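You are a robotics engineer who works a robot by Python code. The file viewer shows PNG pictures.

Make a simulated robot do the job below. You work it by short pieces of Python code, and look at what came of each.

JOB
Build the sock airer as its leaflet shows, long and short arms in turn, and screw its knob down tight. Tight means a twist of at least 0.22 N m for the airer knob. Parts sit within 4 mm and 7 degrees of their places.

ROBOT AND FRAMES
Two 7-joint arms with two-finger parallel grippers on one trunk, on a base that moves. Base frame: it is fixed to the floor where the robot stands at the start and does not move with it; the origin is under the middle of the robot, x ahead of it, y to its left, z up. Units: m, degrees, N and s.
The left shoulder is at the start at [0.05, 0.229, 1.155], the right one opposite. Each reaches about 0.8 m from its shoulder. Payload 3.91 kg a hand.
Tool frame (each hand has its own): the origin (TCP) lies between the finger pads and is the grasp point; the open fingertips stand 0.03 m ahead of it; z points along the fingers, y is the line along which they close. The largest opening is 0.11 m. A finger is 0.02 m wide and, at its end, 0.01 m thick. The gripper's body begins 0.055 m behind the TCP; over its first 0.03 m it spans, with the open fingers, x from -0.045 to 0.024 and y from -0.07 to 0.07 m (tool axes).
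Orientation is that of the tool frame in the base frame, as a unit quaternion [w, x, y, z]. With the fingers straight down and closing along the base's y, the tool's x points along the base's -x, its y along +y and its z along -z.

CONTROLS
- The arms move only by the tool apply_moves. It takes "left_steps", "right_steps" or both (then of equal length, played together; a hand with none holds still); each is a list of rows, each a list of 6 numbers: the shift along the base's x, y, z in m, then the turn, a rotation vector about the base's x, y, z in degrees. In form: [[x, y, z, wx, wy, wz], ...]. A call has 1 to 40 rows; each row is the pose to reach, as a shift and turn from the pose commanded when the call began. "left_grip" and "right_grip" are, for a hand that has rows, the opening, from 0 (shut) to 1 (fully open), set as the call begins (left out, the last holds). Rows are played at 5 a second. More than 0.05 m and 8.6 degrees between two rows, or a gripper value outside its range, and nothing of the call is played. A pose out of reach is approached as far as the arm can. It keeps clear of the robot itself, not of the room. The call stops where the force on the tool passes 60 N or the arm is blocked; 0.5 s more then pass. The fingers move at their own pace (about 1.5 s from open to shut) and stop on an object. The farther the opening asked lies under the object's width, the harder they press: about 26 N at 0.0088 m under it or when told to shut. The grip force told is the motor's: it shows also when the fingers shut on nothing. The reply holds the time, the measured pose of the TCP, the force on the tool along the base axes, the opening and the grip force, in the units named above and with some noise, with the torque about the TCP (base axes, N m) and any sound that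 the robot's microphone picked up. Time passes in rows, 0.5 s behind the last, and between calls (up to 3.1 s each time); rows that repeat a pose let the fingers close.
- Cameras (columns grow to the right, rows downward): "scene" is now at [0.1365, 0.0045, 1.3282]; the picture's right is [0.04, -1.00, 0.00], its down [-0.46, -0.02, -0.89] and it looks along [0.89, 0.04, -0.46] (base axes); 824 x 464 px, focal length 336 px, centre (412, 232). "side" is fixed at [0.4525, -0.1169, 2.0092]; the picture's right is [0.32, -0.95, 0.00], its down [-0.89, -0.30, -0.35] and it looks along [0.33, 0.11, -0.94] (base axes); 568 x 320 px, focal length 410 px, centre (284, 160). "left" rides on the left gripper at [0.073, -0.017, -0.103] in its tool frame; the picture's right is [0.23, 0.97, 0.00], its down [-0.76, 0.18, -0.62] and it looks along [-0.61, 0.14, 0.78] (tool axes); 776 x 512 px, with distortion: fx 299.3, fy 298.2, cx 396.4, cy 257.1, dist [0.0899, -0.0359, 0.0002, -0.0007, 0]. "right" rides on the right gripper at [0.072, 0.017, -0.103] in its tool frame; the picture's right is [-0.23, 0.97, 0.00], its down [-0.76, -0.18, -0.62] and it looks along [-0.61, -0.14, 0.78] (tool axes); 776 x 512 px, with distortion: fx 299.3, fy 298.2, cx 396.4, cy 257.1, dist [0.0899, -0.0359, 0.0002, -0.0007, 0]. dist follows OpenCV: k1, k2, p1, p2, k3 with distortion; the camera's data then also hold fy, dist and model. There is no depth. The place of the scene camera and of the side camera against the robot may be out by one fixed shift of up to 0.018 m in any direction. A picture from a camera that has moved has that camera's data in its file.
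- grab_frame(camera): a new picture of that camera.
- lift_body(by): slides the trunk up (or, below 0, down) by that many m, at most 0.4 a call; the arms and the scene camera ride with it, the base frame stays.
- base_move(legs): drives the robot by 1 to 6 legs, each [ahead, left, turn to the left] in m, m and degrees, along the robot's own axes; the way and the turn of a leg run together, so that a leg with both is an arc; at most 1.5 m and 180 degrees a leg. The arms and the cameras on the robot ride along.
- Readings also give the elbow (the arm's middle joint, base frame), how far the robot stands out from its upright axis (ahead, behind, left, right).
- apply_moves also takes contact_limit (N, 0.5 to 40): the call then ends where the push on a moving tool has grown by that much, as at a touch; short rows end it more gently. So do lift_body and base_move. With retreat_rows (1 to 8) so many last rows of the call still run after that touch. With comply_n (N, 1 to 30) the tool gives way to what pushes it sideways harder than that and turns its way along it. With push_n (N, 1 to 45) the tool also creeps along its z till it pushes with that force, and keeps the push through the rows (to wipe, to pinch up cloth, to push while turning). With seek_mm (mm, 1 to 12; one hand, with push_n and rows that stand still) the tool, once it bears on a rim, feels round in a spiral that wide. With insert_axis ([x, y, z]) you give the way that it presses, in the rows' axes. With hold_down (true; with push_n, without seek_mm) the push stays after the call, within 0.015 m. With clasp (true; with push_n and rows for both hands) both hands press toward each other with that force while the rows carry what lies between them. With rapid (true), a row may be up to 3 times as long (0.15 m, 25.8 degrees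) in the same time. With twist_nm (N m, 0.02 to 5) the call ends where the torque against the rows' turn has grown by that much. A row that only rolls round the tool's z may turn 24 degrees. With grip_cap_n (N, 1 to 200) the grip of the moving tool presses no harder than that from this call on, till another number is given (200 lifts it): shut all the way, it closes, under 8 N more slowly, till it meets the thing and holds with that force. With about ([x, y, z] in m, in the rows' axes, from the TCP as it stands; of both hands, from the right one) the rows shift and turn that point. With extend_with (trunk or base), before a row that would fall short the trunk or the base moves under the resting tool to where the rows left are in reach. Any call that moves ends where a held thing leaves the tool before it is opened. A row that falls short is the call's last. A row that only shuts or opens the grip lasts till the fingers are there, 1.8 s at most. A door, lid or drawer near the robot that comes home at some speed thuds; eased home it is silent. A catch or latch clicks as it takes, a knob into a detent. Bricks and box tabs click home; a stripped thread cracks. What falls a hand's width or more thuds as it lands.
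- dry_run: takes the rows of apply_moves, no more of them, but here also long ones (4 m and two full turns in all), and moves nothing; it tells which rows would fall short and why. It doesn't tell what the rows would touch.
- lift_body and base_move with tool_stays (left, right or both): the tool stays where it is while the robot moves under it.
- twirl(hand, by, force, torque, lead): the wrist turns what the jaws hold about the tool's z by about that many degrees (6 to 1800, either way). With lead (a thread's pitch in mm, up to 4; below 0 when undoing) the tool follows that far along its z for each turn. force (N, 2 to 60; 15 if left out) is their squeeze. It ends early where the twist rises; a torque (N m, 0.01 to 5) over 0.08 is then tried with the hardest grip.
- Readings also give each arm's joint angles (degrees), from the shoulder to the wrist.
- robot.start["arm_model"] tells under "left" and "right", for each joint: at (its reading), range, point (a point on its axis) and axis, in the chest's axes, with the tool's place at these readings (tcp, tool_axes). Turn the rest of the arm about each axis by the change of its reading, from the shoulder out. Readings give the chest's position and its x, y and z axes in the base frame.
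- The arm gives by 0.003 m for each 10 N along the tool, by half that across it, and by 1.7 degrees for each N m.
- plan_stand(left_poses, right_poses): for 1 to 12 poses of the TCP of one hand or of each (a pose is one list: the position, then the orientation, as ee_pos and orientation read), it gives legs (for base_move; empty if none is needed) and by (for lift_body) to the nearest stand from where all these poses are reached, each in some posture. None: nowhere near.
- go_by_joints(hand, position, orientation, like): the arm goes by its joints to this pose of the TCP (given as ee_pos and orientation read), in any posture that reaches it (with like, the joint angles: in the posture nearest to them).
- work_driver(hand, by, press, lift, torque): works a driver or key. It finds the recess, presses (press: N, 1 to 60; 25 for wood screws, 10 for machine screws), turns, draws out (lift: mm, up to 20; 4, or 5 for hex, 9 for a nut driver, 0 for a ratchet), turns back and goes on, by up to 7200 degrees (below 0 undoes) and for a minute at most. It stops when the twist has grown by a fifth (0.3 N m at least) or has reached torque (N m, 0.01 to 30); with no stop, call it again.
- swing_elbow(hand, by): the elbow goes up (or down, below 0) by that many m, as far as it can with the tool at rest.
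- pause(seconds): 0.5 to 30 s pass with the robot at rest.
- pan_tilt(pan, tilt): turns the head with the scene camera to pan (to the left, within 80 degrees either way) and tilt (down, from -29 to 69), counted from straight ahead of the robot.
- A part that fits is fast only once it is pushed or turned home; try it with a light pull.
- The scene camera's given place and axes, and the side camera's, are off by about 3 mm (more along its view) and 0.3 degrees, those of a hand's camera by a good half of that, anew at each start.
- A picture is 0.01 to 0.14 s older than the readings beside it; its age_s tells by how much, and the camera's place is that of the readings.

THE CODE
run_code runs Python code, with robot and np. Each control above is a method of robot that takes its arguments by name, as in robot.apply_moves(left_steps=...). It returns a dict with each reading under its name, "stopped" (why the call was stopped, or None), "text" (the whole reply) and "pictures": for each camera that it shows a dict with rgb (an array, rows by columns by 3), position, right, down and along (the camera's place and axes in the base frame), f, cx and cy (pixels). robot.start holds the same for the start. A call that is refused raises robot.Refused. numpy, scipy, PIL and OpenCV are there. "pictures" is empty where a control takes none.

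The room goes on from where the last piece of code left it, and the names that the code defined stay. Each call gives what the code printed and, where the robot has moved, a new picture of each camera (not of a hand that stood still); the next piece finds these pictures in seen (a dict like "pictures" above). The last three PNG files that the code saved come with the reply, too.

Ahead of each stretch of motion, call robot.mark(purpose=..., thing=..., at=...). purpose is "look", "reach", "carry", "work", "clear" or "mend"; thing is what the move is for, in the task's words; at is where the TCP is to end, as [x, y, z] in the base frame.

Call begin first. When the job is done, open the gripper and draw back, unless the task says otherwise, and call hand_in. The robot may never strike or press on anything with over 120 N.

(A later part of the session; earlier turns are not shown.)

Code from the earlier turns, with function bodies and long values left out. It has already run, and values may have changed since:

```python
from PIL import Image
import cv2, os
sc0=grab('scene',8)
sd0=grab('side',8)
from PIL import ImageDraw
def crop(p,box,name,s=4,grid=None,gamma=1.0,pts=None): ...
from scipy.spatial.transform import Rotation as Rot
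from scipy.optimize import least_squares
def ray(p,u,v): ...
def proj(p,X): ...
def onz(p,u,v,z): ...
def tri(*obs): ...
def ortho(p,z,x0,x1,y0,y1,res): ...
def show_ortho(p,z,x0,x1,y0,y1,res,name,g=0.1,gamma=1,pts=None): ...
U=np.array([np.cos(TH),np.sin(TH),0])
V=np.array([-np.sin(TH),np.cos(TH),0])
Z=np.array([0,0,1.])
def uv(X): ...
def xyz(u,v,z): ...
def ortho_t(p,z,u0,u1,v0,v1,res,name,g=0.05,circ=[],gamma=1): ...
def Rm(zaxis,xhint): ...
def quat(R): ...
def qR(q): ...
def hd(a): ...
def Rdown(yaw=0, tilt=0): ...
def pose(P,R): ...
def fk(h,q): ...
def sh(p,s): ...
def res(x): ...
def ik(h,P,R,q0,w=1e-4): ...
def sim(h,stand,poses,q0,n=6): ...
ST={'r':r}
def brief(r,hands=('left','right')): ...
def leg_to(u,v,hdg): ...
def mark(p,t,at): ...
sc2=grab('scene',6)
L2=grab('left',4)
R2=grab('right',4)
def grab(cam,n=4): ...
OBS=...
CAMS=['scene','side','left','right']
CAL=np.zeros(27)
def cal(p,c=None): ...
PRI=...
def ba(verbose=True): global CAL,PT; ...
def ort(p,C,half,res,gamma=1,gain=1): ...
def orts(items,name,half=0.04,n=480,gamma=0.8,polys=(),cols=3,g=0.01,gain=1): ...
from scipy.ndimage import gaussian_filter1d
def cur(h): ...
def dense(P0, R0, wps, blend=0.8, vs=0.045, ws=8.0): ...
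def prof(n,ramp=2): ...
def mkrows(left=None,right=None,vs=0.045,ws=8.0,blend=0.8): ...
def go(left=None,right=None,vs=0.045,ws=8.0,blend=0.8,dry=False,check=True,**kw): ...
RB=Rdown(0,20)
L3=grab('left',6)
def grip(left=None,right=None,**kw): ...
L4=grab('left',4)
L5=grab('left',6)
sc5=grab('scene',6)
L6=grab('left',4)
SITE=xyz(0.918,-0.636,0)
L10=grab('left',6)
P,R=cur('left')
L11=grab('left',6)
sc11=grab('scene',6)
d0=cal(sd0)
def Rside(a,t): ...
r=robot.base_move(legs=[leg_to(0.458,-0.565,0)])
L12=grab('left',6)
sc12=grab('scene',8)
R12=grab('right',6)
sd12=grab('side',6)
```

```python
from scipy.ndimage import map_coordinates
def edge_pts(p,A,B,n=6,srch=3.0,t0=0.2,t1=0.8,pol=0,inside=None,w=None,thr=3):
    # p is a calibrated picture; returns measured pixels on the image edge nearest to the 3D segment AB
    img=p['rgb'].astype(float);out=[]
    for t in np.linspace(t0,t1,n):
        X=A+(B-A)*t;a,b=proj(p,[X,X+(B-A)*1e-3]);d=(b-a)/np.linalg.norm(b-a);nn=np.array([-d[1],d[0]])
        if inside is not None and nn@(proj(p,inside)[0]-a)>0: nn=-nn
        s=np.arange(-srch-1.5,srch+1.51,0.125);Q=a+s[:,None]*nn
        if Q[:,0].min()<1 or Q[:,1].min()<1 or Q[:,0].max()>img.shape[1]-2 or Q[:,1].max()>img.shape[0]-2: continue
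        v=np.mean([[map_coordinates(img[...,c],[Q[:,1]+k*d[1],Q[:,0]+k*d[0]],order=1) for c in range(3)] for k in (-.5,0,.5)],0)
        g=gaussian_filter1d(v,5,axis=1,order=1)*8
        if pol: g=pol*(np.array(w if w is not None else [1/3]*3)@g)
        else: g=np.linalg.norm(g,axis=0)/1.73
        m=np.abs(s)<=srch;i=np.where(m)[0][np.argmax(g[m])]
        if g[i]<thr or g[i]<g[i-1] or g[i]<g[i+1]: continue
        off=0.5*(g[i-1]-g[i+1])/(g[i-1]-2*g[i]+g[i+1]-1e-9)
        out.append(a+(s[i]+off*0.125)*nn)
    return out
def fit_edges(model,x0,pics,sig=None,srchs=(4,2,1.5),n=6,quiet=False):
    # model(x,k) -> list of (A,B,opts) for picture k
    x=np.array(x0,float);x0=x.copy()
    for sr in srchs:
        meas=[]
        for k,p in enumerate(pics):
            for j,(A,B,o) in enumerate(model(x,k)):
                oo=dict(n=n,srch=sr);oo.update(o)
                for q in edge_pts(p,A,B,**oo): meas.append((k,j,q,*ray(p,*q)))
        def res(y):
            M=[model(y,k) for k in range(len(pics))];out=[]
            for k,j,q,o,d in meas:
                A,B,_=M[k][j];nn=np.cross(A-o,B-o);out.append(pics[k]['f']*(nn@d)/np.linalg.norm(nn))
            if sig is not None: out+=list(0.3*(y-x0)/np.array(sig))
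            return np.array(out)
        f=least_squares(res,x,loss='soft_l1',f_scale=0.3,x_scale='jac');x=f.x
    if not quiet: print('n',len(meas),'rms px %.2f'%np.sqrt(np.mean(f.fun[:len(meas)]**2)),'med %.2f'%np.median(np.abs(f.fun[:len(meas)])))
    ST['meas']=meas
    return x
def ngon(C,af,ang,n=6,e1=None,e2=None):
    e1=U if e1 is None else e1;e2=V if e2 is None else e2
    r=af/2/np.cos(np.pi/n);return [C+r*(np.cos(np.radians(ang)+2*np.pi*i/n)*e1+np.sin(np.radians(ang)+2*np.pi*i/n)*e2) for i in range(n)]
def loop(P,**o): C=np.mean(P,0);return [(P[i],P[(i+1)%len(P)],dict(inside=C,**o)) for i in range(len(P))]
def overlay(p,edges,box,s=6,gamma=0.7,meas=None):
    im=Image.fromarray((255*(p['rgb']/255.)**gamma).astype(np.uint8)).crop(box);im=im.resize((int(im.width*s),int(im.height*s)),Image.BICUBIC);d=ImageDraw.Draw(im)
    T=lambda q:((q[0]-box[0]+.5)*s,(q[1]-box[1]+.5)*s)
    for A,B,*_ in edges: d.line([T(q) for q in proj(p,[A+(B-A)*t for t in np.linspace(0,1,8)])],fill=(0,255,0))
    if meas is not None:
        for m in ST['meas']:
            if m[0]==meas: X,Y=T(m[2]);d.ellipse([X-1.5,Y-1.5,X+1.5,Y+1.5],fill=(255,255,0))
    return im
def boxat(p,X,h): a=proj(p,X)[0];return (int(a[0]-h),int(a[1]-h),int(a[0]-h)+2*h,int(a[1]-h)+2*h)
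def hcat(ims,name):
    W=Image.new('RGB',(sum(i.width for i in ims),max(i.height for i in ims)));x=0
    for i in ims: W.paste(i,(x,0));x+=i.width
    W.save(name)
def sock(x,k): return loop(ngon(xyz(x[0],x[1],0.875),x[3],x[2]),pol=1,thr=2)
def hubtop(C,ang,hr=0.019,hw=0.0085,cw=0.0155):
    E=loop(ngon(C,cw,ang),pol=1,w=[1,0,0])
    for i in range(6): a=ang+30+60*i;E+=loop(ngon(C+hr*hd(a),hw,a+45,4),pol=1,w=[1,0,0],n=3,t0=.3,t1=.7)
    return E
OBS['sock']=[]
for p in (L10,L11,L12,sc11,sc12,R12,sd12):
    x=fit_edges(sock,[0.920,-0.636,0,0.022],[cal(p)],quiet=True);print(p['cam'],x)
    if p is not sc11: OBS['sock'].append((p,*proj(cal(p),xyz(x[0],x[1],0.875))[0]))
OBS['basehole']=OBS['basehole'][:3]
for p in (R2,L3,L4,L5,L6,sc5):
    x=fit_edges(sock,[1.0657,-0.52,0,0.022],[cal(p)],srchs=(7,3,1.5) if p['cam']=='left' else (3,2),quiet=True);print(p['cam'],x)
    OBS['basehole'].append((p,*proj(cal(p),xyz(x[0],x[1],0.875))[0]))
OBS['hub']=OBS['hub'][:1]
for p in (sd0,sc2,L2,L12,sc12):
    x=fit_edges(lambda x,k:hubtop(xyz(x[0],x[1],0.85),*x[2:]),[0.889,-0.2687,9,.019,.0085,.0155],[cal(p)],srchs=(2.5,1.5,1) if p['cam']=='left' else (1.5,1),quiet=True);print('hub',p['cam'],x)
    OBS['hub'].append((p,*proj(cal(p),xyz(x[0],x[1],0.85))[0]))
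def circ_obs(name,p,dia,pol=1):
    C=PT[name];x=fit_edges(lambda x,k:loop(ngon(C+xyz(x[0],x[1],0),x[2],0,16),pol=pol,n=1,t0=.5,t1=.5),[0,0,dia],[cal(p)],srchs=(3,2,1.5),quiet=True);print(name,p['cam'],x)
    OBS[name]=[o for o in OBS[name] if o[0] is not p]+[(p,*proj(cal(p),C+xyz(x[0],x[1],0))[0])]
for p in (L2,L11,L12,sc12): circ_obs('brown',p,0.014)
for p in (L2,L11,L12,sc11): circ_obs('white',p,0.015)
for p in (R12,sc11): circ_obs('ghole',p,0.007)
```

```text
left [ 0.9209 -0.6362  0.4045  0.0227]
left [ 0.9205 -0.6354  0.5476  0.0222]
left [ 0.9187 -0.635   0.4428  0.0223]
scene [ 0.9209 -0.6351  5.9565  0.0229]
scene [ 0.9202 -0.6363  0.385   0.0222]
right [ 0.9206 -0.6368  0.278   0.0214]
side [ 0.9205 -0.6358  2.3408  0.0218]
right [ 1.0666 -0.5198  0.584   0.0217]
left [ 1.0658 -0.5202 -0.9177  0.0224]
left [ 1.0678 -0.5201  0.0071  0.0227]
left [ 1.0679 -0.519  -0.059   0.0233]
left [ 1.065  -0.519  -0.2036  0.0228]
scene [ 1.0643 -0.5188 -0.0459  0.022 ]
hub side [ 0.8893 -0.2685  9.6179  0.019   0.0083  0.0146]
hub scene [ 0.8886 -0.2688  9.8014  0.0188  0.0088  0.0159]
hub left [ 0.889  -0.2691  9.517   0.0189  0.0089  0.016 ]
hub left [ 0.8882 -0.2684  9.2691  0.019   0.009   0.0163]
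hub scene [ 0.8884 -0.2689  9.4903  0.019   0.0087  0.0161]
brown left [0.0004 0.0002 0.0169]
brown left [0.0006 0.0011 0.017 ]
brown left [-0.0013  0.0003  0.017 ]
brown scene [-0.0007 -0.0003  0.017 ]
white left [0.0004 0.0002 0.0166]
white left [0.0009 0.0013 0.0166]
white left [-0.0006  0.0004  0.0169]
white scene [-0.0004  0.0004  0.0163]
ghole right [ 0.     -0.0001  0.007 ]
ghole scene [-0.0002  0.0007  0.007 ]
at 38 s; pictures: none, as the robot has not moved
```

```python
def cal(p,c=None,dp=None):
    c=CAL if c is None else c
    i=CAMS.index(p['cam']);k=c[3+6*i:9+6*i]
    A=np.stack([p['right'],p['down'],p['along']],1);u_,s_,vt=np.linalg.svd(A);A=u_@vt
    B=A@Rot.from_rotvec(k[3:]).as_matrix()
    q=dict(p);q['position']=np.array(p['position'])+A@k[:3]+(c[:3] if i<2 else 0)+(p.get('dp',0) if dp is None else dp)
    q['right'],q['down'],q['along']=B.T
    return q
def ba(verbose=False):
    global CAL,PT
    names=list(OBS);pics={id(o[0]):o[0] for n in names for o in OBS[n] if o[0]['cam']!='side'};ids=list(pics);N=27+3*len(names)
    def res(x):
        out=list(x[:27]/PRI);cache={}
        for i,n in enumerate(names):
            for p,a,b in OBS[n]:
                if id(p) not in cache: cache[id(p)]=cal(p,x[:27],x[N+3*ids.index(id(p)):][:3] if id(p) in pics else np.zeros(3))
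                out+=list((proj(cache[id(p)],x[27+3*i:30+3*i])[0]-[a,b])/0.35)
        return out+list(x[N:]/0.0007)
    x0=np.r_[CAL,np.concatenate([tri(*OBS[n])[0] for n in names]),np.zeros(3*len(ids))]
    f=least_squares(res,x0,loss='soft_l1',f_scale=2,x_scale=0.002,max_nfev=30)
    CAL=f.x[:27];PT={n:f.x[27+3*i:30+3*i] for i,n in enumerate(names)}
    for i,k in enumerate(ids): pics[k]['dp']=f.x[N+3*i:N+3*i+3]
    print('shift',CAL[:3],'cost',f.cost,'dp rms',f.x[N:].std());print(CAL[3:].reshape(4,6))
ba()
for n in ['sock','basehole','hub','knob','boxFRb','a2root','a6root']: print(n,uv(PT[n]))
RP=Rdown(90,12);PP=xyz(0.8318,0.083,0.853)
r=go(left=[(xyz(0.83,-0.05,1.01),Rdown(70,12)),(PP-0.075*RP[:,2],RP)],left_grip=0.42,dry=True)
```

```text
shift [ 0.005  -0.004  -0.0059] cost 34.647223938864876 dp rms 0.0003680939514228528
[[ 0.0002  0.0003  0.0002  0.0007 -0.0023  0.0061]
 [ 0.0009 -0.0004 -0.0016  0.001  -0.0002 -0.0034]
 [-0.0003 -0.0003 -0.0014  0.0008 -0.0004 -0.0025]
 [ 0.0004  0.0004  0.0029 -0.0006  0.001   0.0019]]
sock [ 0.9202 -0.6361  0.8759]
basehole [ 1.0666 -0.5195  0.8759]
hub [ 0.8886 -0.2686  0.8513]
knob [ 0.6777 -0.624   0.8425]
boxFRb [ 0.6422 -0.4822  0.8227]
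a2root [0.637  0.0323 0.8629]
a6root [ 0.6356 -0.1229  0.8651]
DRY 14 every row is in reach
at 38 s; pictures: scene, side
```

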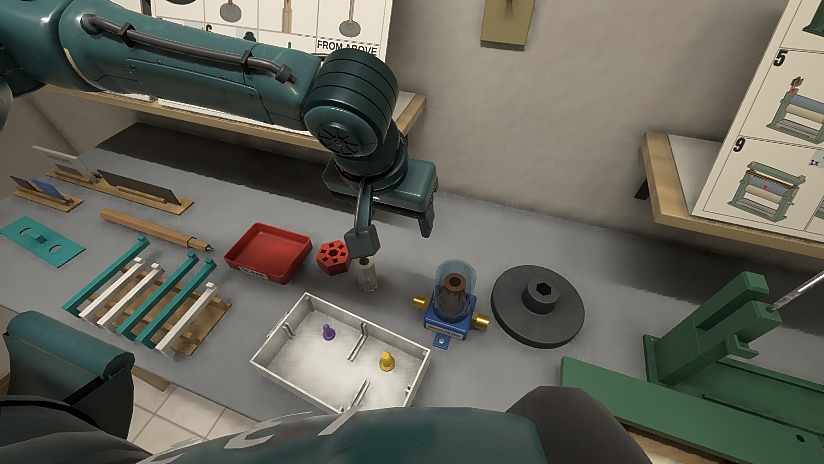

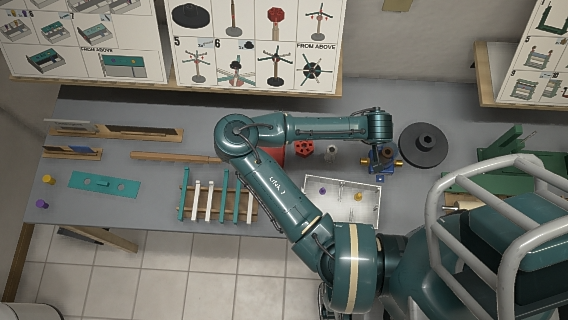

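```python
PP=xyz(0.8318,0.092,0.854)
mark('reach','airer pole',PP)
r=go(left=[(xyz(0.83,-0.05,1.01),Rdown(70,12)),(PP-0.07*RP[:,2],RP)],left_grip=0.365)
L13=grab('left',6);sc13=grab('scene',6)
crop(L13,(0,0,776,360),'a.png',2,20,0.7)
```

```text
t 41.5 stopped: None chest [ 0.4566 -0.5666  1.206 ]
  left uvz [0.8332 0.0794 0.9223] F [0.0, 0.2, -0.5] T [0.02, -0.02, 0.02] w 0.0398 g 0.0 q [92.5, 84.1, -111.7, 74.7, 83.4, -69.7, 83.4] elb [ 0.56 -0.03  1.2 ]
  > left joints allow a turn about the tool's z of: [250.0, -80.0]
at 41 s; pictures: scene, left, side, a.png
```

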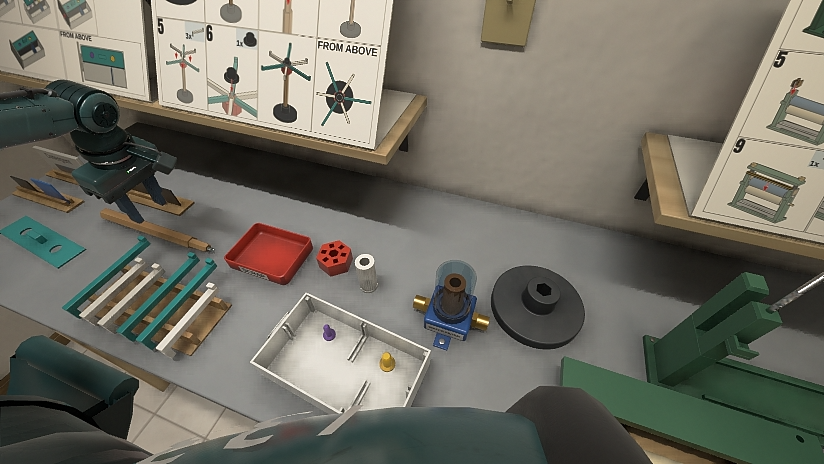

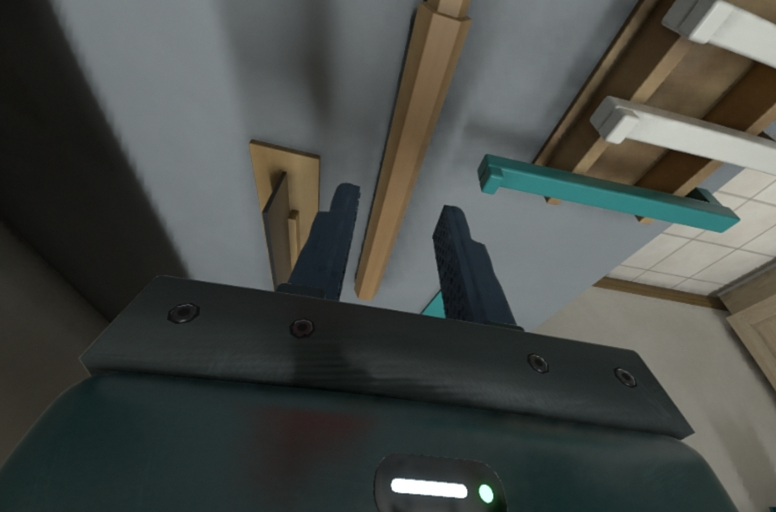

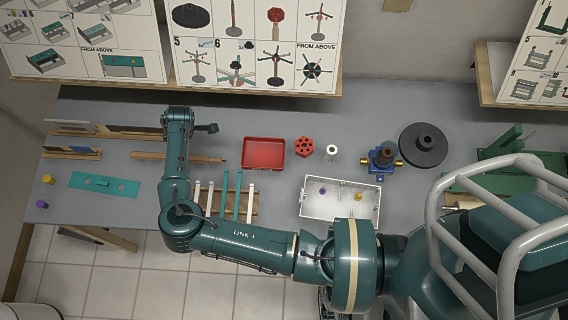

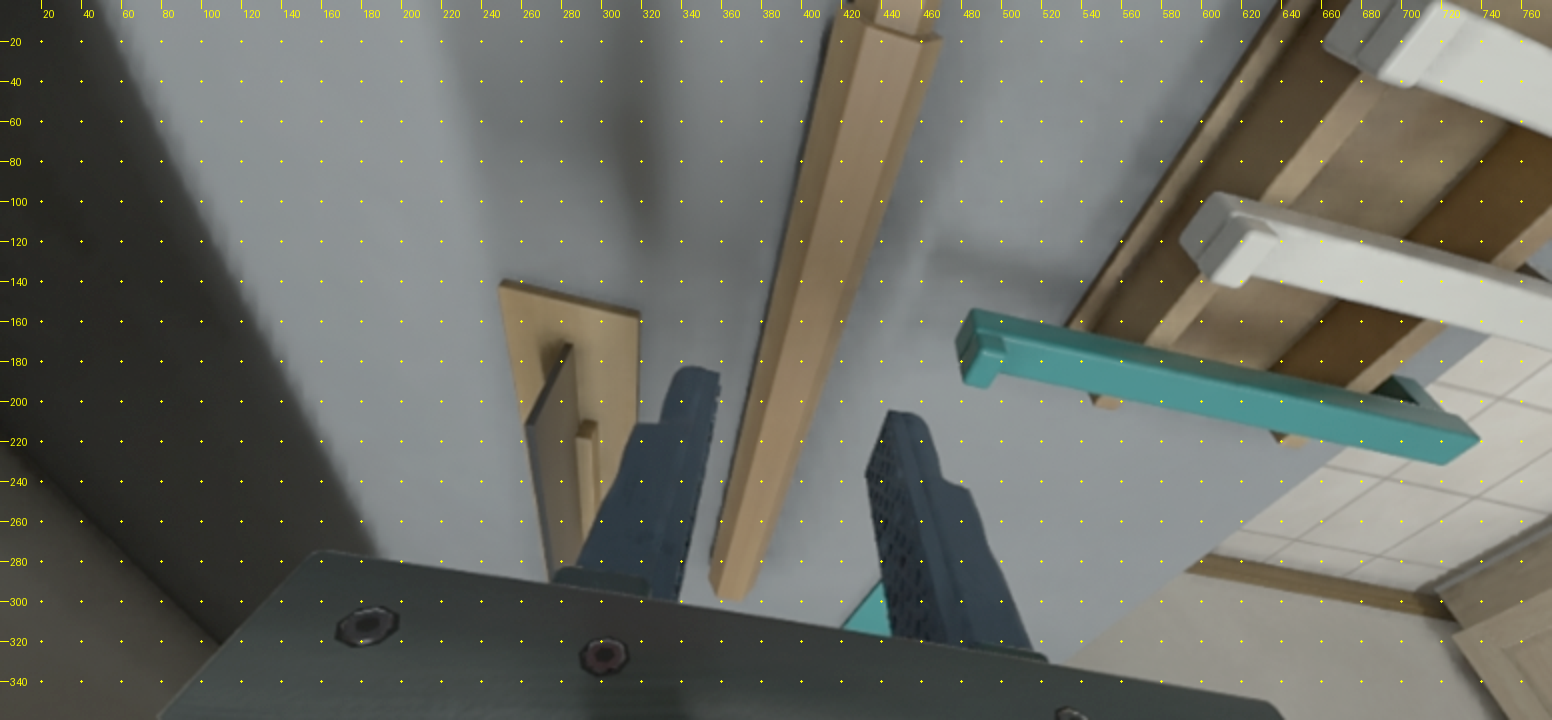

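```python
crop(sc13,(150,0,400,150),'b.png',6)
def polelying(x,k):
    A=xyz(x[0],0.03,x[2]);B=xyz(x[1],0.25,x[2]);a=ngon(A,x[3],0,6,U,Z);b=ngon(B,x[3],0,6,U,Z)
    E=[(a[i],b[i],dict(inside=(A+B)/2,pol=-1,w=[1,0,-1],t0=0,t1=1,n=25)) for i in (0,3)]
    if k==0: E+=[(a[i],b[i],dict(t0=0,t1=1,n=25,thr=1.5)) for i in (1,2)]
    return E
x=fit_edges(polelying,[0.831,0.833,0.832,0.021],[cal(L13)],sig=[1,1,0.0005,1]);print(x)
overlay(cal(L13),polelying(x,0),(320,0,520,320),4,meas=0).save('a.png')
c=cal(L13)
print('arm1 tip',uv(onz(c,477,170,0.865)),uv(onz(c,486,153,0.853)),'root',uv(onz(c,739,218.5,0.865)),uv(onz(c,722,232,0.865)))
```

```text
n 100 rms px 0.21 med 0.11
[0.8308 0.8333 0.832  0.0219]
arm1 tip [0.7951 0.0692 0.865 ] [0.7902 0.0651 0.853 ] root [0.6393 0.0638 0.865 ] [0.6377 0.0747 0.865 ]
at 41 s; pictures: b.png, a.png
```

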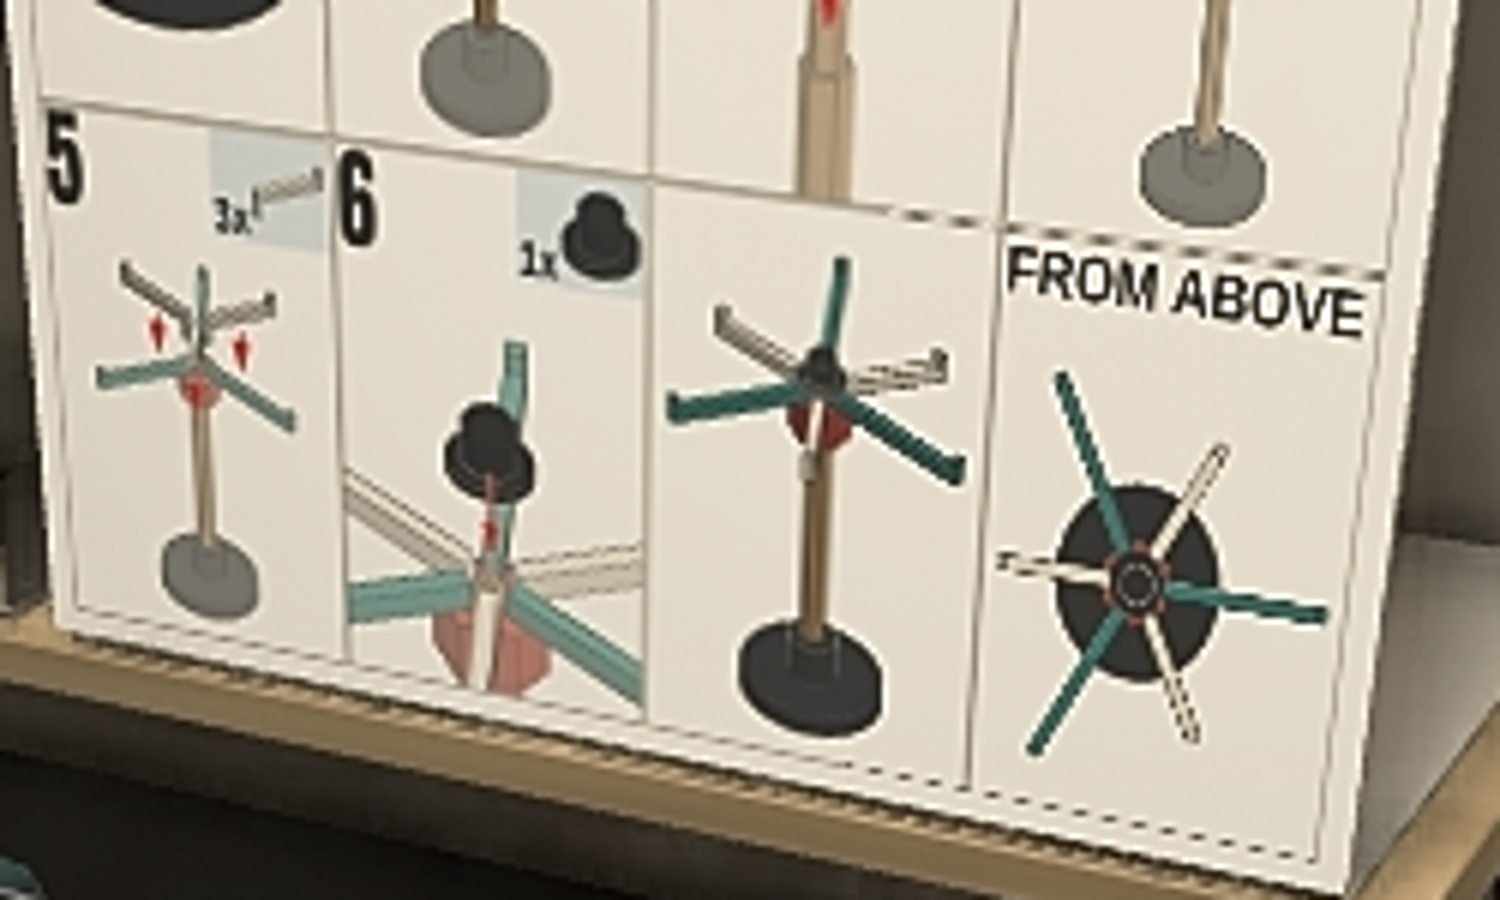

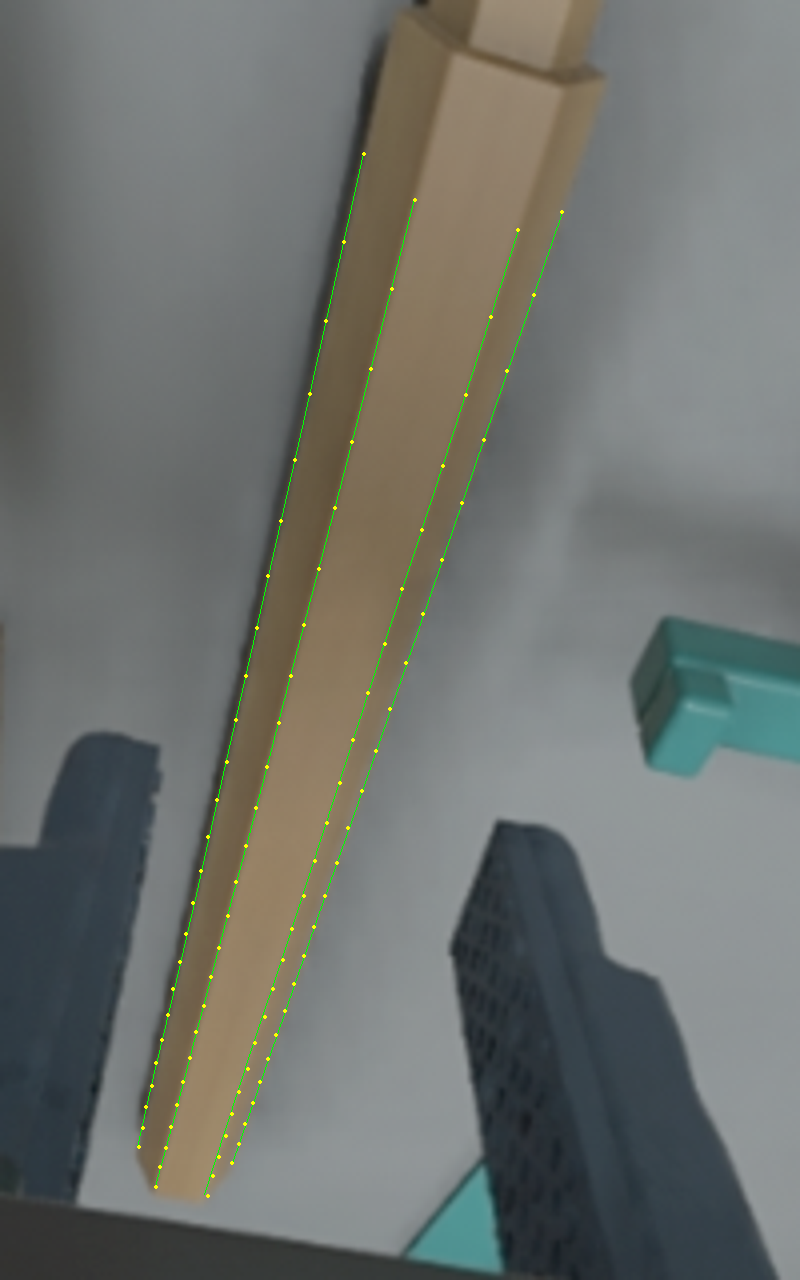

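```python
RP=Rdown(89.35,12);PP=xyz(0.8315,0.094,0.8542)
mark('reach','airer pole',PP)
r=go(left=[(PP,RP)],vs=0.02)
if np.abs(r['left_force']).max()<4: r=grip(left=0)
L14=grab('left',6);PG_P,PG_R=cur('left')
x=fit_edges(lambda x,k:[(A+(B-A)*0.0,A+(B-A)*0.2,o) for A,B,o in polelying(x,k)],[0.831,0.833,0.832,0.0219],[cal(L14)],sig=[1,1,0.002,.0002]);print(x)
overlay(cal(L14),polelying(x,0),(280,0,560,320),3,meas=0).save('a.png')
```

```text
t 43.0 stopped: None chest [ 0.4565 -0.5666  1.206 ]
  left uvz [0.8296 0.093  0.8549] F [0.2, 0.5, -0.3] T [0.0, 0.01, 0.02] w 0.0398 g 0.1 q [81.8, 78.3, -114.4, 65.6, 89.3, -57.3, 80.5] elb [ 0.58 -0.04  1.19]
  > left joints allow a turn about the tool's z of: [250.0, -90.0]
t 43.8 stopped: None chest [ 0.4566 -0.5666  1.206 ]
  left uvz [0.8297 0.0931 0.8549] F [0.6, -0.3, -0.2] T [-0.01, 0.01, 0.01] w 0.0241 g 26.1 q [81.8, 78.3, -114.4, 65.5, 89.3, -57.3, 80.5] elb [ 0.58 -0.04  1.19]
  > left_mean force: [0.38, 0.17, -0.01]
  > right_mean force: [-0.05, -0.19, -0.32]
  > left joints allow a turn about the tool's z of: [250.0, -90.0]
numpy/_core/fromnumeric.py:3860: RuntimeWarning: Mean of empty slice.
  return _methods._mean(a, axis=axis, dtype=dtype,
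numpy/_core/_methods.py:144: RuntimeWarning: invalid value encountered in scalar divide
  ret = ret.dtype.type(ret / rcount)
n 0 rms px nan med nan
[0.831  0.833  0.832  0.0219]
at 44 s; pictures: scene, left, side, a.png
```

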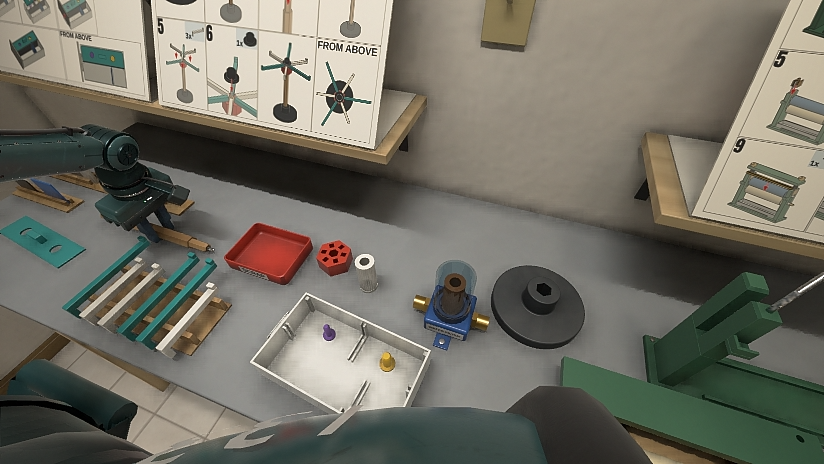

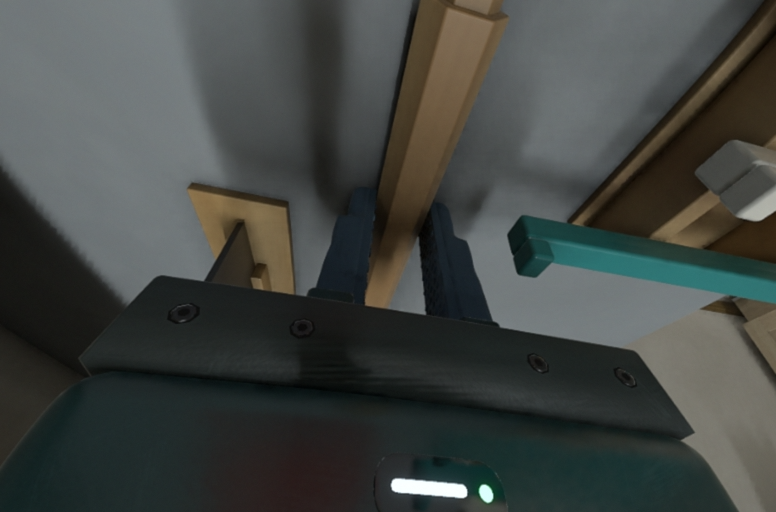

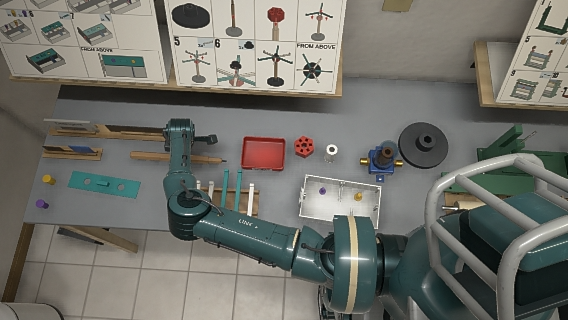

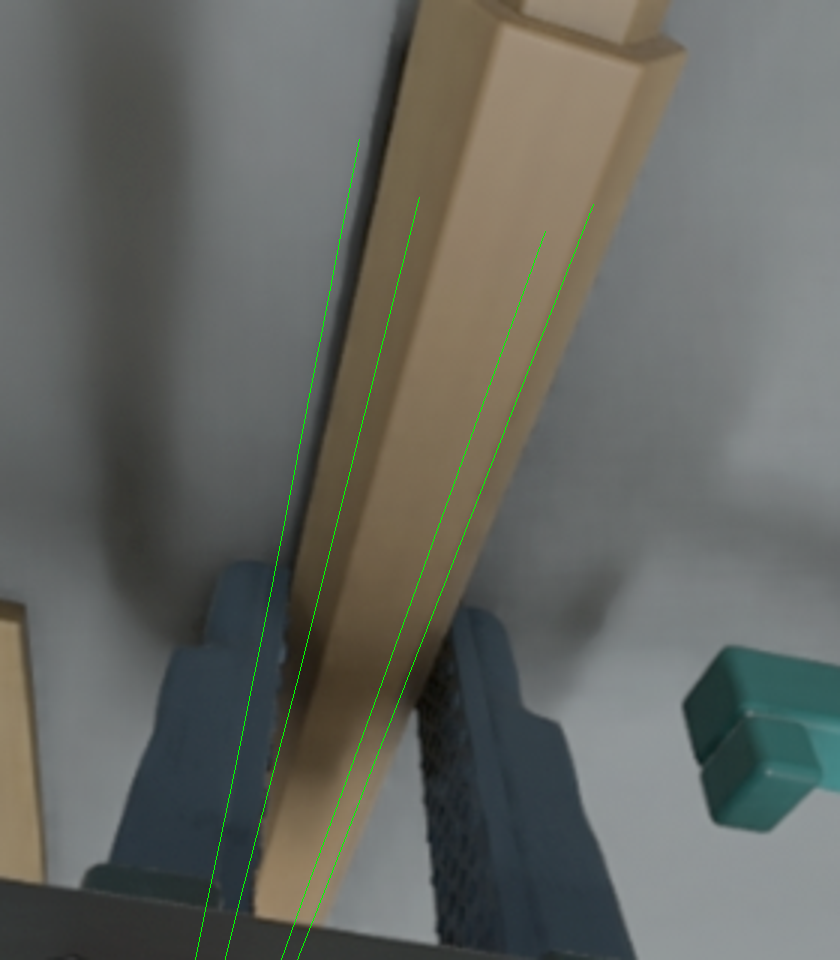

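```python
foot_w=xyz(0.8297+0.0019,0.2623,0.832)
FOOT_T=PG_R.T@(foot_w-PG_P);AX_T=PG_R.T@(-hd(89.35));print(FOOT_T,AX_T)
SOCK=PT['sock'].copy()
def align(R,a_t,b_w=Z):
    a=R@a_t;c=np.cross(a,b_w);return Rot.from_rotvec(c/np.linalg.norm(c)*np.arcsin(np.linalg.norm(c))).as_matrix()@R
RI=align(Rside(-89.6,12),AX_T);PI=SOCK+0.012*Z-RI@FOOT_T;print(uv(PI))
WP=[(xyz(0.828,0.075,0.96),RP),(xyz(0.83,-0.2,1.13),Rdown(90,-40)),(xyz(0.885,-0.5,1.15),RI),(PI*[1,1,0]+1.135*Z,RI),(PI,RI)]
rows=go(left=WP,dry=True,vs=0.04)
print(robot.dry_run(left_steps=rows['left_steps']+[list(np.array(rows['left_steps'][-1])-[0,0,0.06,0,0,0])])['text'])
q=sim('left',(0.4566,-0.5666,0,1.206),[(str(i),*w) for i,w in enumerate(WP+[(PI-0.055*Z,RI)])],r['left_joint angles'])
```

```text
[-0.1606 -0.0002  0.0579] [ 0.9777  0.0014 -0.21  ]
[ 0.9201 -0.6132  1.0571]
DRY 26 every row is in reach
every row is in reach
0 [  95.   88. -106.   79.   80.  -77.   83.] err 0.000 elb [ 0.54 -0.03  1.2 ] wr [0.83 0.04 1.15]
1 [106.  87. -94. 101. 132. -90. 108.] err 0.000 elb [ 0.54 -0.03  1.21] wr [ 0.83 -0.08  1.28]
2 [ 88.  58. -90. 111. 160. -38. 104.] err 0.000 elb [ 0.69 -0.09  1.2 ] wr [ 0.88 -0.31  1.19]
3 [ 88.  37. -93. 100. 158. -27. 106.] err 0.000 elb [ 0.77 -0.17  1.19] wr [ 0.92 -0.43  1.17]
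4 [ 76.  35. -91.  97. 156. -27.  96.] err 0.000 elb [ 0.76 -0.17  1.14] wr [ 0.92 -0.43  1.1 ]
5 [ 68.  34. -90.  92. 156. -29.  89.] err 0.000 elb [ 0.76 -0.18  1.11] wr [ 0.92 -0.43  1.04]
at 44 s; pictures: scene, side
```

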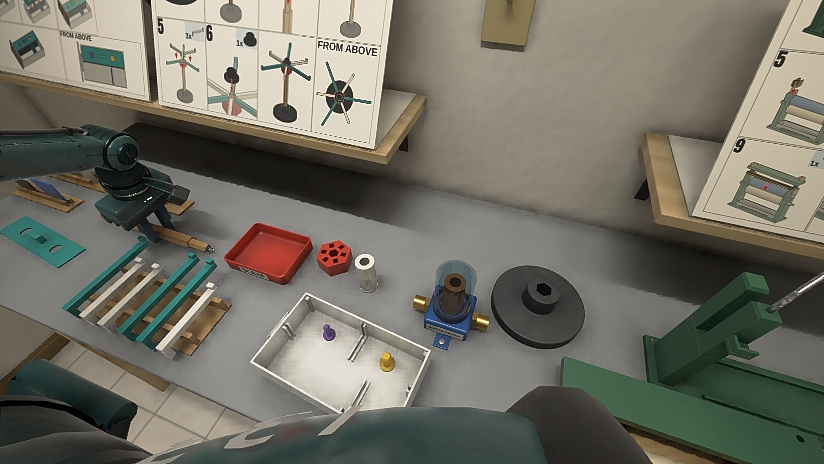

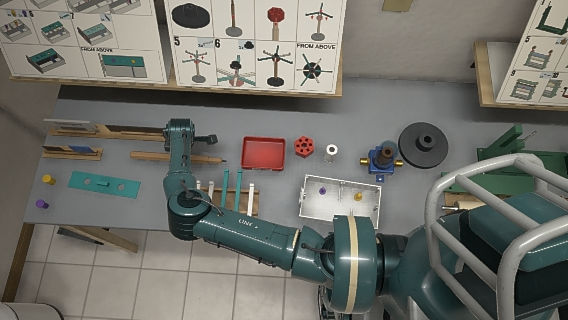

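```python
print('shelf corner',uv(tri((cal(sc13),387,156),(cal(sd0),342,95),(cal(sc0),462,174))[0]))
mark('carry','airer pole',PI-0.05*Z)
r=go(left=WP,vs=0.04)
L15=grab('left',6);sc15=grab('scene',8);R15=grab('right',8);sd15=grab('side',8)
def polemodel(F,ax,e1,h0=0.002,h1=0.15,af=0.0218):
    e1=e1-ax*(e1@ax);e1=e1/np.linalg.norm(e1);e2=np.cross(ax,e1)
    return ngon(F+h0*ax,af,0,6,e1,e2),ngon(F+h1*ax,af,0,6,e1,e2)
P,R=cur('left');F=P+R@FOOT_T;a,b=polemodel(F,R@AX_T,R[:,1],0,0.243);print(uv(F),uv(R@AX_T))
E=list(zip(a,b))+loop(a)+loop(ngon(SOCK,0.0224,0.4))
hcat([overlay(cal(p),E,boxat(cal(p),F+0.02*Z,45),6) for p in (sc15,R15,sd15)],'a.png')
```

```text
shelf corner [ 0.9593 -0.3595  1.04  ]
t 49.5 stopped: None chest [ 0.4573 -0.5672  1.2053]
  left uvz [ 0.921  -0.6137  1.0556] F [1.2, -0.3, -0.7] T [0.01, 0.02, 0.0] w 0.0241 g 26.0 q [66.8, 34.4, -78.7, 96.5, 136.8, -31.6, 110.8] elb [ 0.75 -0.18  1.1 ]
  > left joints allow a turn about the tool's z of: [300.0, -80.0]
[ 0.9215 -0.636   0.8863] [-0.0019 -0.0039  1.    ]
at 49 s; pictures: scene, left, side, a.png
```

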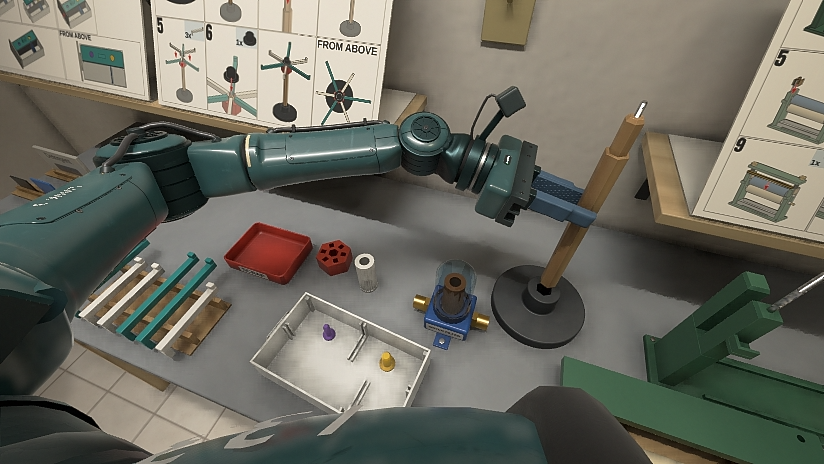

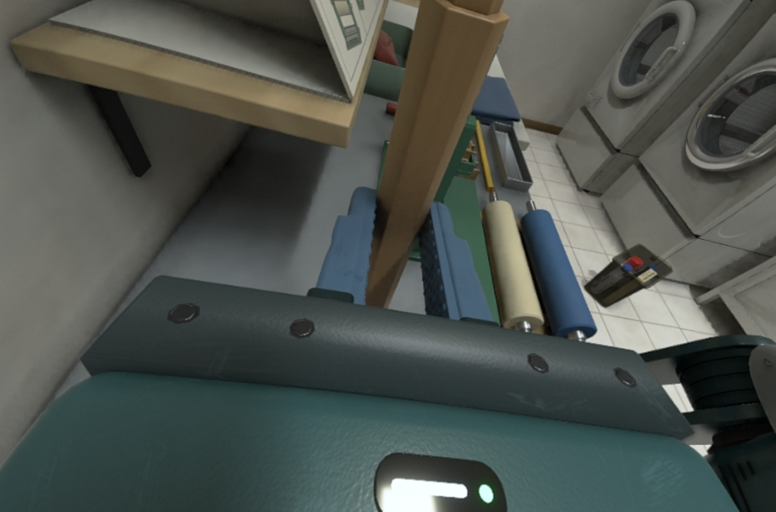

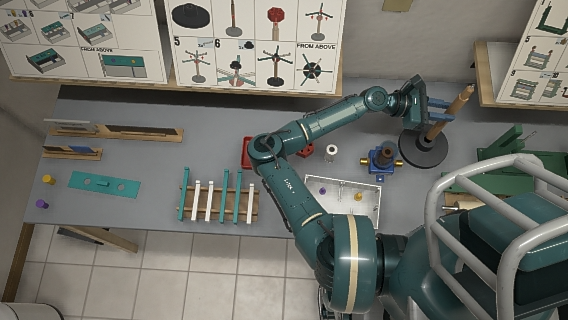

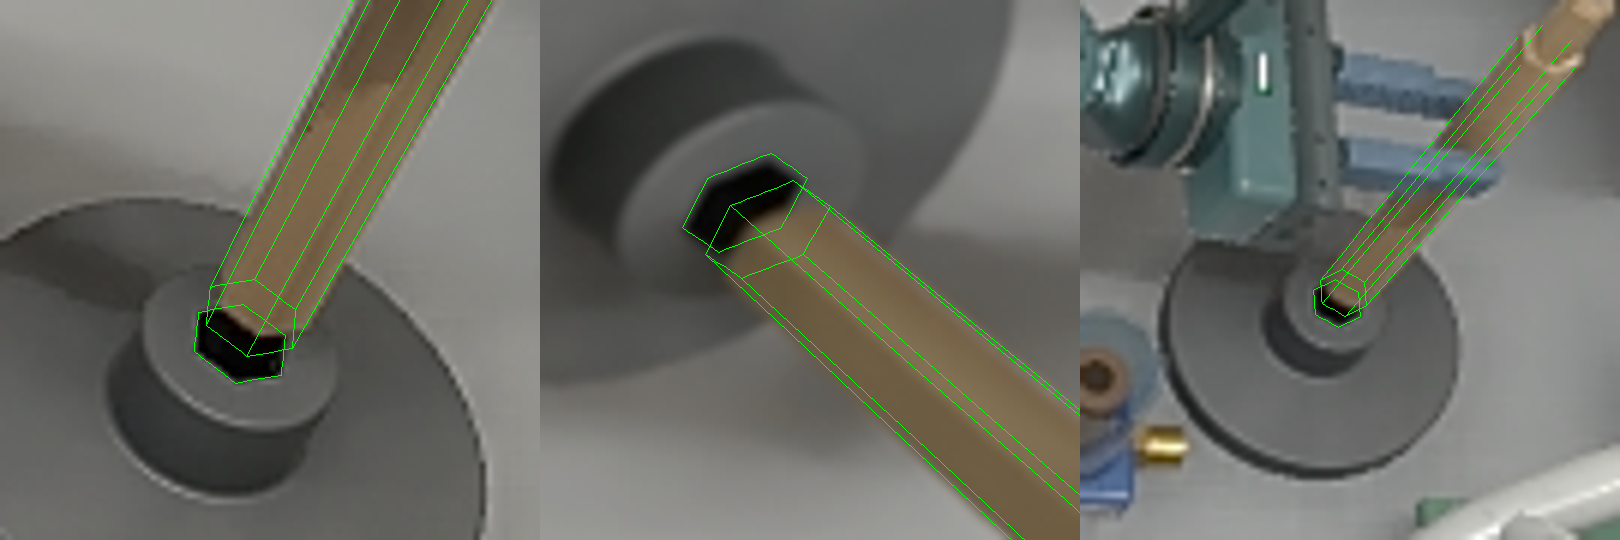

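```python
def sil(p,a,b):
    # indices of the two silhouette edges of a prism, and those of its faces that look at the camera
    n=len(a);C=np.mean(a,0);vis=[]
    for i in range(n):
        m=(a[i]+a[(i+1)%n])/2;vis.append((m-C)@(p['position']-m)>0)
    return [i for i in range(n) if vis[i]!=vis[i-1]],[i for i in range(n) if vis[i]]
def register(p,ref,X,h,mask=None):
    b=boxat(cal(ref),X,h);g=lambda q:cv2.cvtColor(q['rgb'][max(b[1],0):b[3],b[0]:b[2]],cv2.COLOR_RGB2GRAY).astype(np.float32)
    A,B=g(ref),g(p);c=p['rgb'][max(b[1],0):b[3],b[0]:b[2]].astype(int)
    m=(np.abs(c[...,0]-c[...,2])<14).astype(np.uint8);m=cv2.erode(m,np.ones((7,7),np.uint8))
    hp=lambda a:a-cv2.GaussianBlur(a,(0,0),2)
    cc,W=cv2.findTransformECC(hp(A),hp(B),np.eye(2,3,dtype=np.float32),cv2.MOTION_TRANSLATION,(3,100,1e-6),m,3)
    tgt=proj(cal(ref),X)[0]+W[:,2];p.pop('dp',None);o,d=ray(cal(p),*tgt);p['dp']=(X-o)-d*((X-o)@d)
    print(p['cam'],'cc %.2f'%cc,W[:,2],p['dp'])
def pin(p,X,px): p.pop('dp',None);o,d=ray(cal(p),*px);p['dp']=(X-o)-d*((X-o)@d)
for p,a,b in OBS['sock']:
    if p is sc12 or p is R12 or p is sd12: pin(p,SOCK,(a,b))
register(sc15,sc12,SOCK,55);register(R15,R12,SOCK,65);register(sd15,sd12,SOCK,28)
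def fitpole(pics,F0,h1=0.12,quiet=False):
    cp=[cal(p) for p in pics]
    def m(x,k):
        F=xyz(*x[:3]);ax=Z+x[3]*U+x[4]*V;ax/=np.linalg.norm(ax)
        a,b=polemodel(F,ax,hd(x[5]),0,h1,x[6]);s,f=sil(cp[k],a,b);o=dict(pol=-1,w=[1,0,-1],thr=2)
        E=[(a[i],b[i],dict(inside=F+h1/2*ax,n=20,t0=.03,t1=1,**o)) for i in s]+[(a[i],a[(i+1)%6],dict(inside=F+.03*ax,n=4,**o)) for i in f]
        if pics[k]['cam']!='right':
            a,b=polemodel(F,ax,hd(x[5]),0.205,0.235,x[6]);E+=[(a[i],b[i],dict(inside=F+.22*ax,n=12,t0=0,t1=1,**o)) for i in s]
        return E
    x=fit_edges(m,[*uv(F0),0,0,0.4,0.0218],cp,sig=[1,1,1,1,1,1.0,0.0005],srchs=(3,2,1.5))
    hcat([overlay(p,m(x,k),boxat(p,F0+0.03*Z,45),6,meas=k) for k,p in enumerate(cp)],'a.png')
    return x
for ps in ([sc15,R15],[sd15,R15],[sc15,R15,sd15]):
    x=fitpole(ps,F+0.002*Z);print(x,'foot-socket mm',(x[:3]-uv(SOCK))*1000)
```

```text
scene cc 0.95 [0.2964 0.0575] [-0.0002  0.0002 -0.0001]
right cc 0.94 [-0.2636 -0.2284] [-0.0007  0.     -0.0002]
side cc 0.96 [-0.0099  0.0131] [-0.0001 -0.0002 -0.    ]
n 127 rms px 0.25 med 0.11
[ 0.9209 -0.6367  0.8954 -0.0028 -0.0047  0.9622  0.0212] foot-socket mm [ 0.6513 -0.5408 19.5193]
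n 120 rms px 0.18 med 0.10
[ 0.9211 -0.6363  0.8949 -0.003  -0.0055  0.9741  0.0214] foot-socket mm [ 0.8649 -0.1783 18.9825]
n 196 rms px 0.23 med 0.10
[ 0.9209 -0.6366  0.8953 -0.0018 -0.0054  0.9245  0.0213] foot-socket mm [ 0.673  -0.4441 19.4205]
at 49 s; pictures: a.png
```

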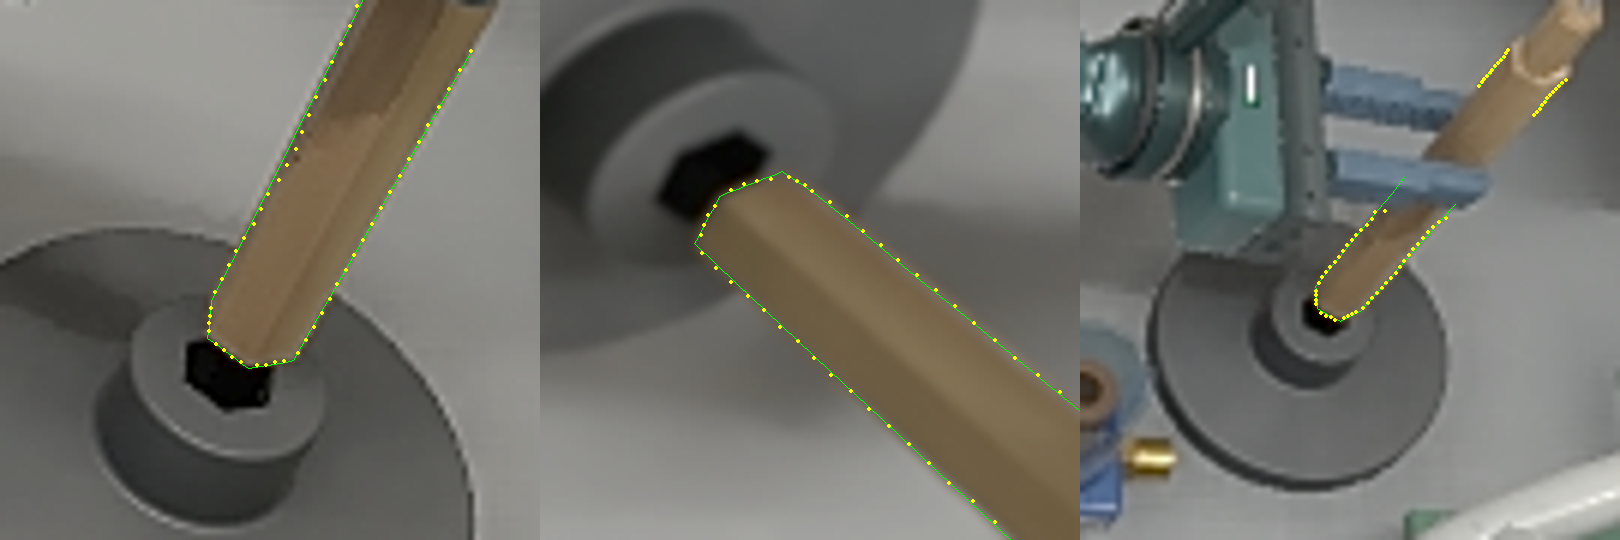

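```python
def rel(h,ds,rv=None,**kw):
    rows=[[float(v) for v in np.r_[d,(np.zeros(3) if rv is None else rv)]] for d in ds]
    r=robot.apply_moves(**{h+'_steps':rows},**kw);brief(r,[h]);return r
c=xyz(-0.0007,0.0004,0)
mark('carry','airer pole',cur('left')[0]-0.055*Z)
r=rel('left',[c-z*Z for z in np.arange(0.005,0.0651,0.005)],contact_limit=4)
```

```text
t 52.9 stopped: stopped in row 13 (left hand): the force on the tool changed by as much as was asked; the commanded pose now lies on the row's line, as far along as the tool got chest [ 0.4572 -0.5672  1.2052]
  left uvz [ 0.9196 -0.6137  0.9953] F [0.2, -0.8, -0.3] T [-0.03, -0.01, 0.0] w 0.0241 g 26.1 q [57.9, 32.3, -76.4, 91.5, 136.3, -33.5, 102.1] elb [ 0.74 -0.19  1.06]
  > left joints allow a turn about the tool's z of: [290.0, -90.0]
  > stopped in row 13 (left hand): the force on the tool changed by as much as was asked; the commanded pose now lies on the row's line, as far along as the tool got
at 53 s; pictures: scene, left, side
```

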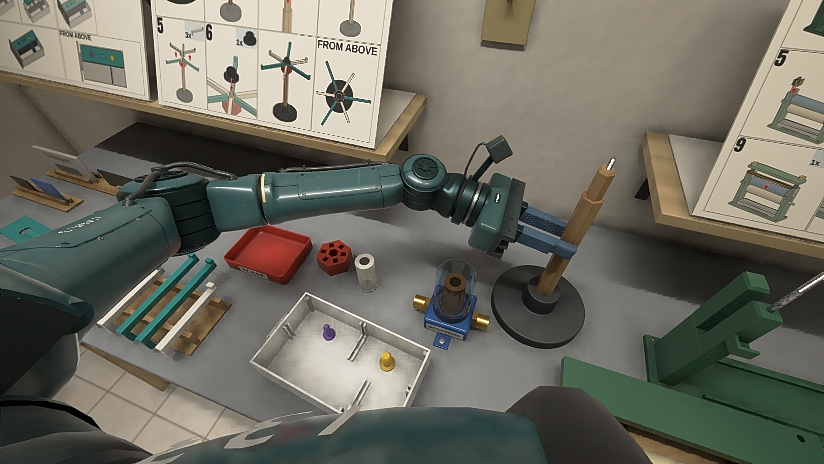

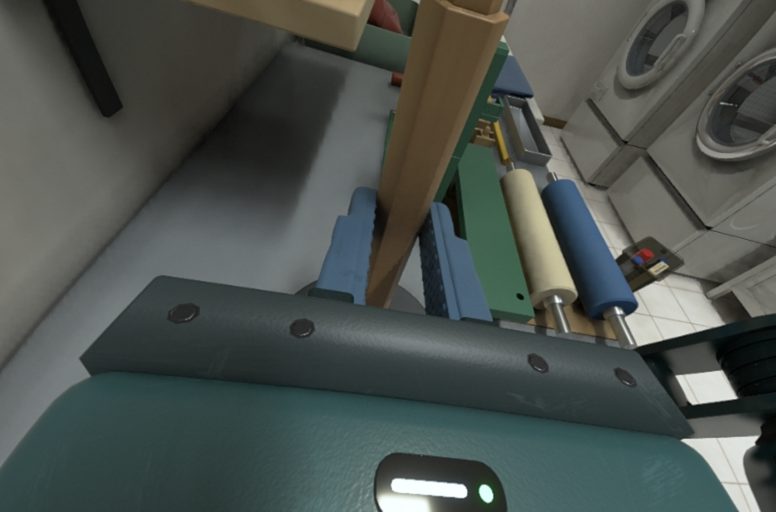

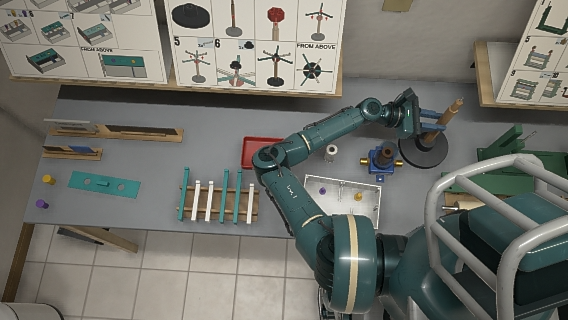

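```python
mark('work','airer pole (press home)',cur('left')[0]-0.003*Z)
r=rel('left',[-z*Z for z in (0.001,0.002,0.003,0.004,0.005,0.005)])
```

```text
t 54.1 stopped: None chest [ 0.4554 -0.5679  1.2065]
  left uvz [ 0.9197 -0.6132  0.9951] F [-0.8, 0.2, 9.4] T [-0.07, 0.06, -0.02] w 0.0241 g 25.4 q [57.4, 32.2, -75.9, 91.3, 136.5, -33.8, 101.7] elb [ 0.74 -0.19  1.06]
  > left joints allow a turn about the tool's z of: [290.0, -90.0]
at 54 s; pictures: scene, side
```

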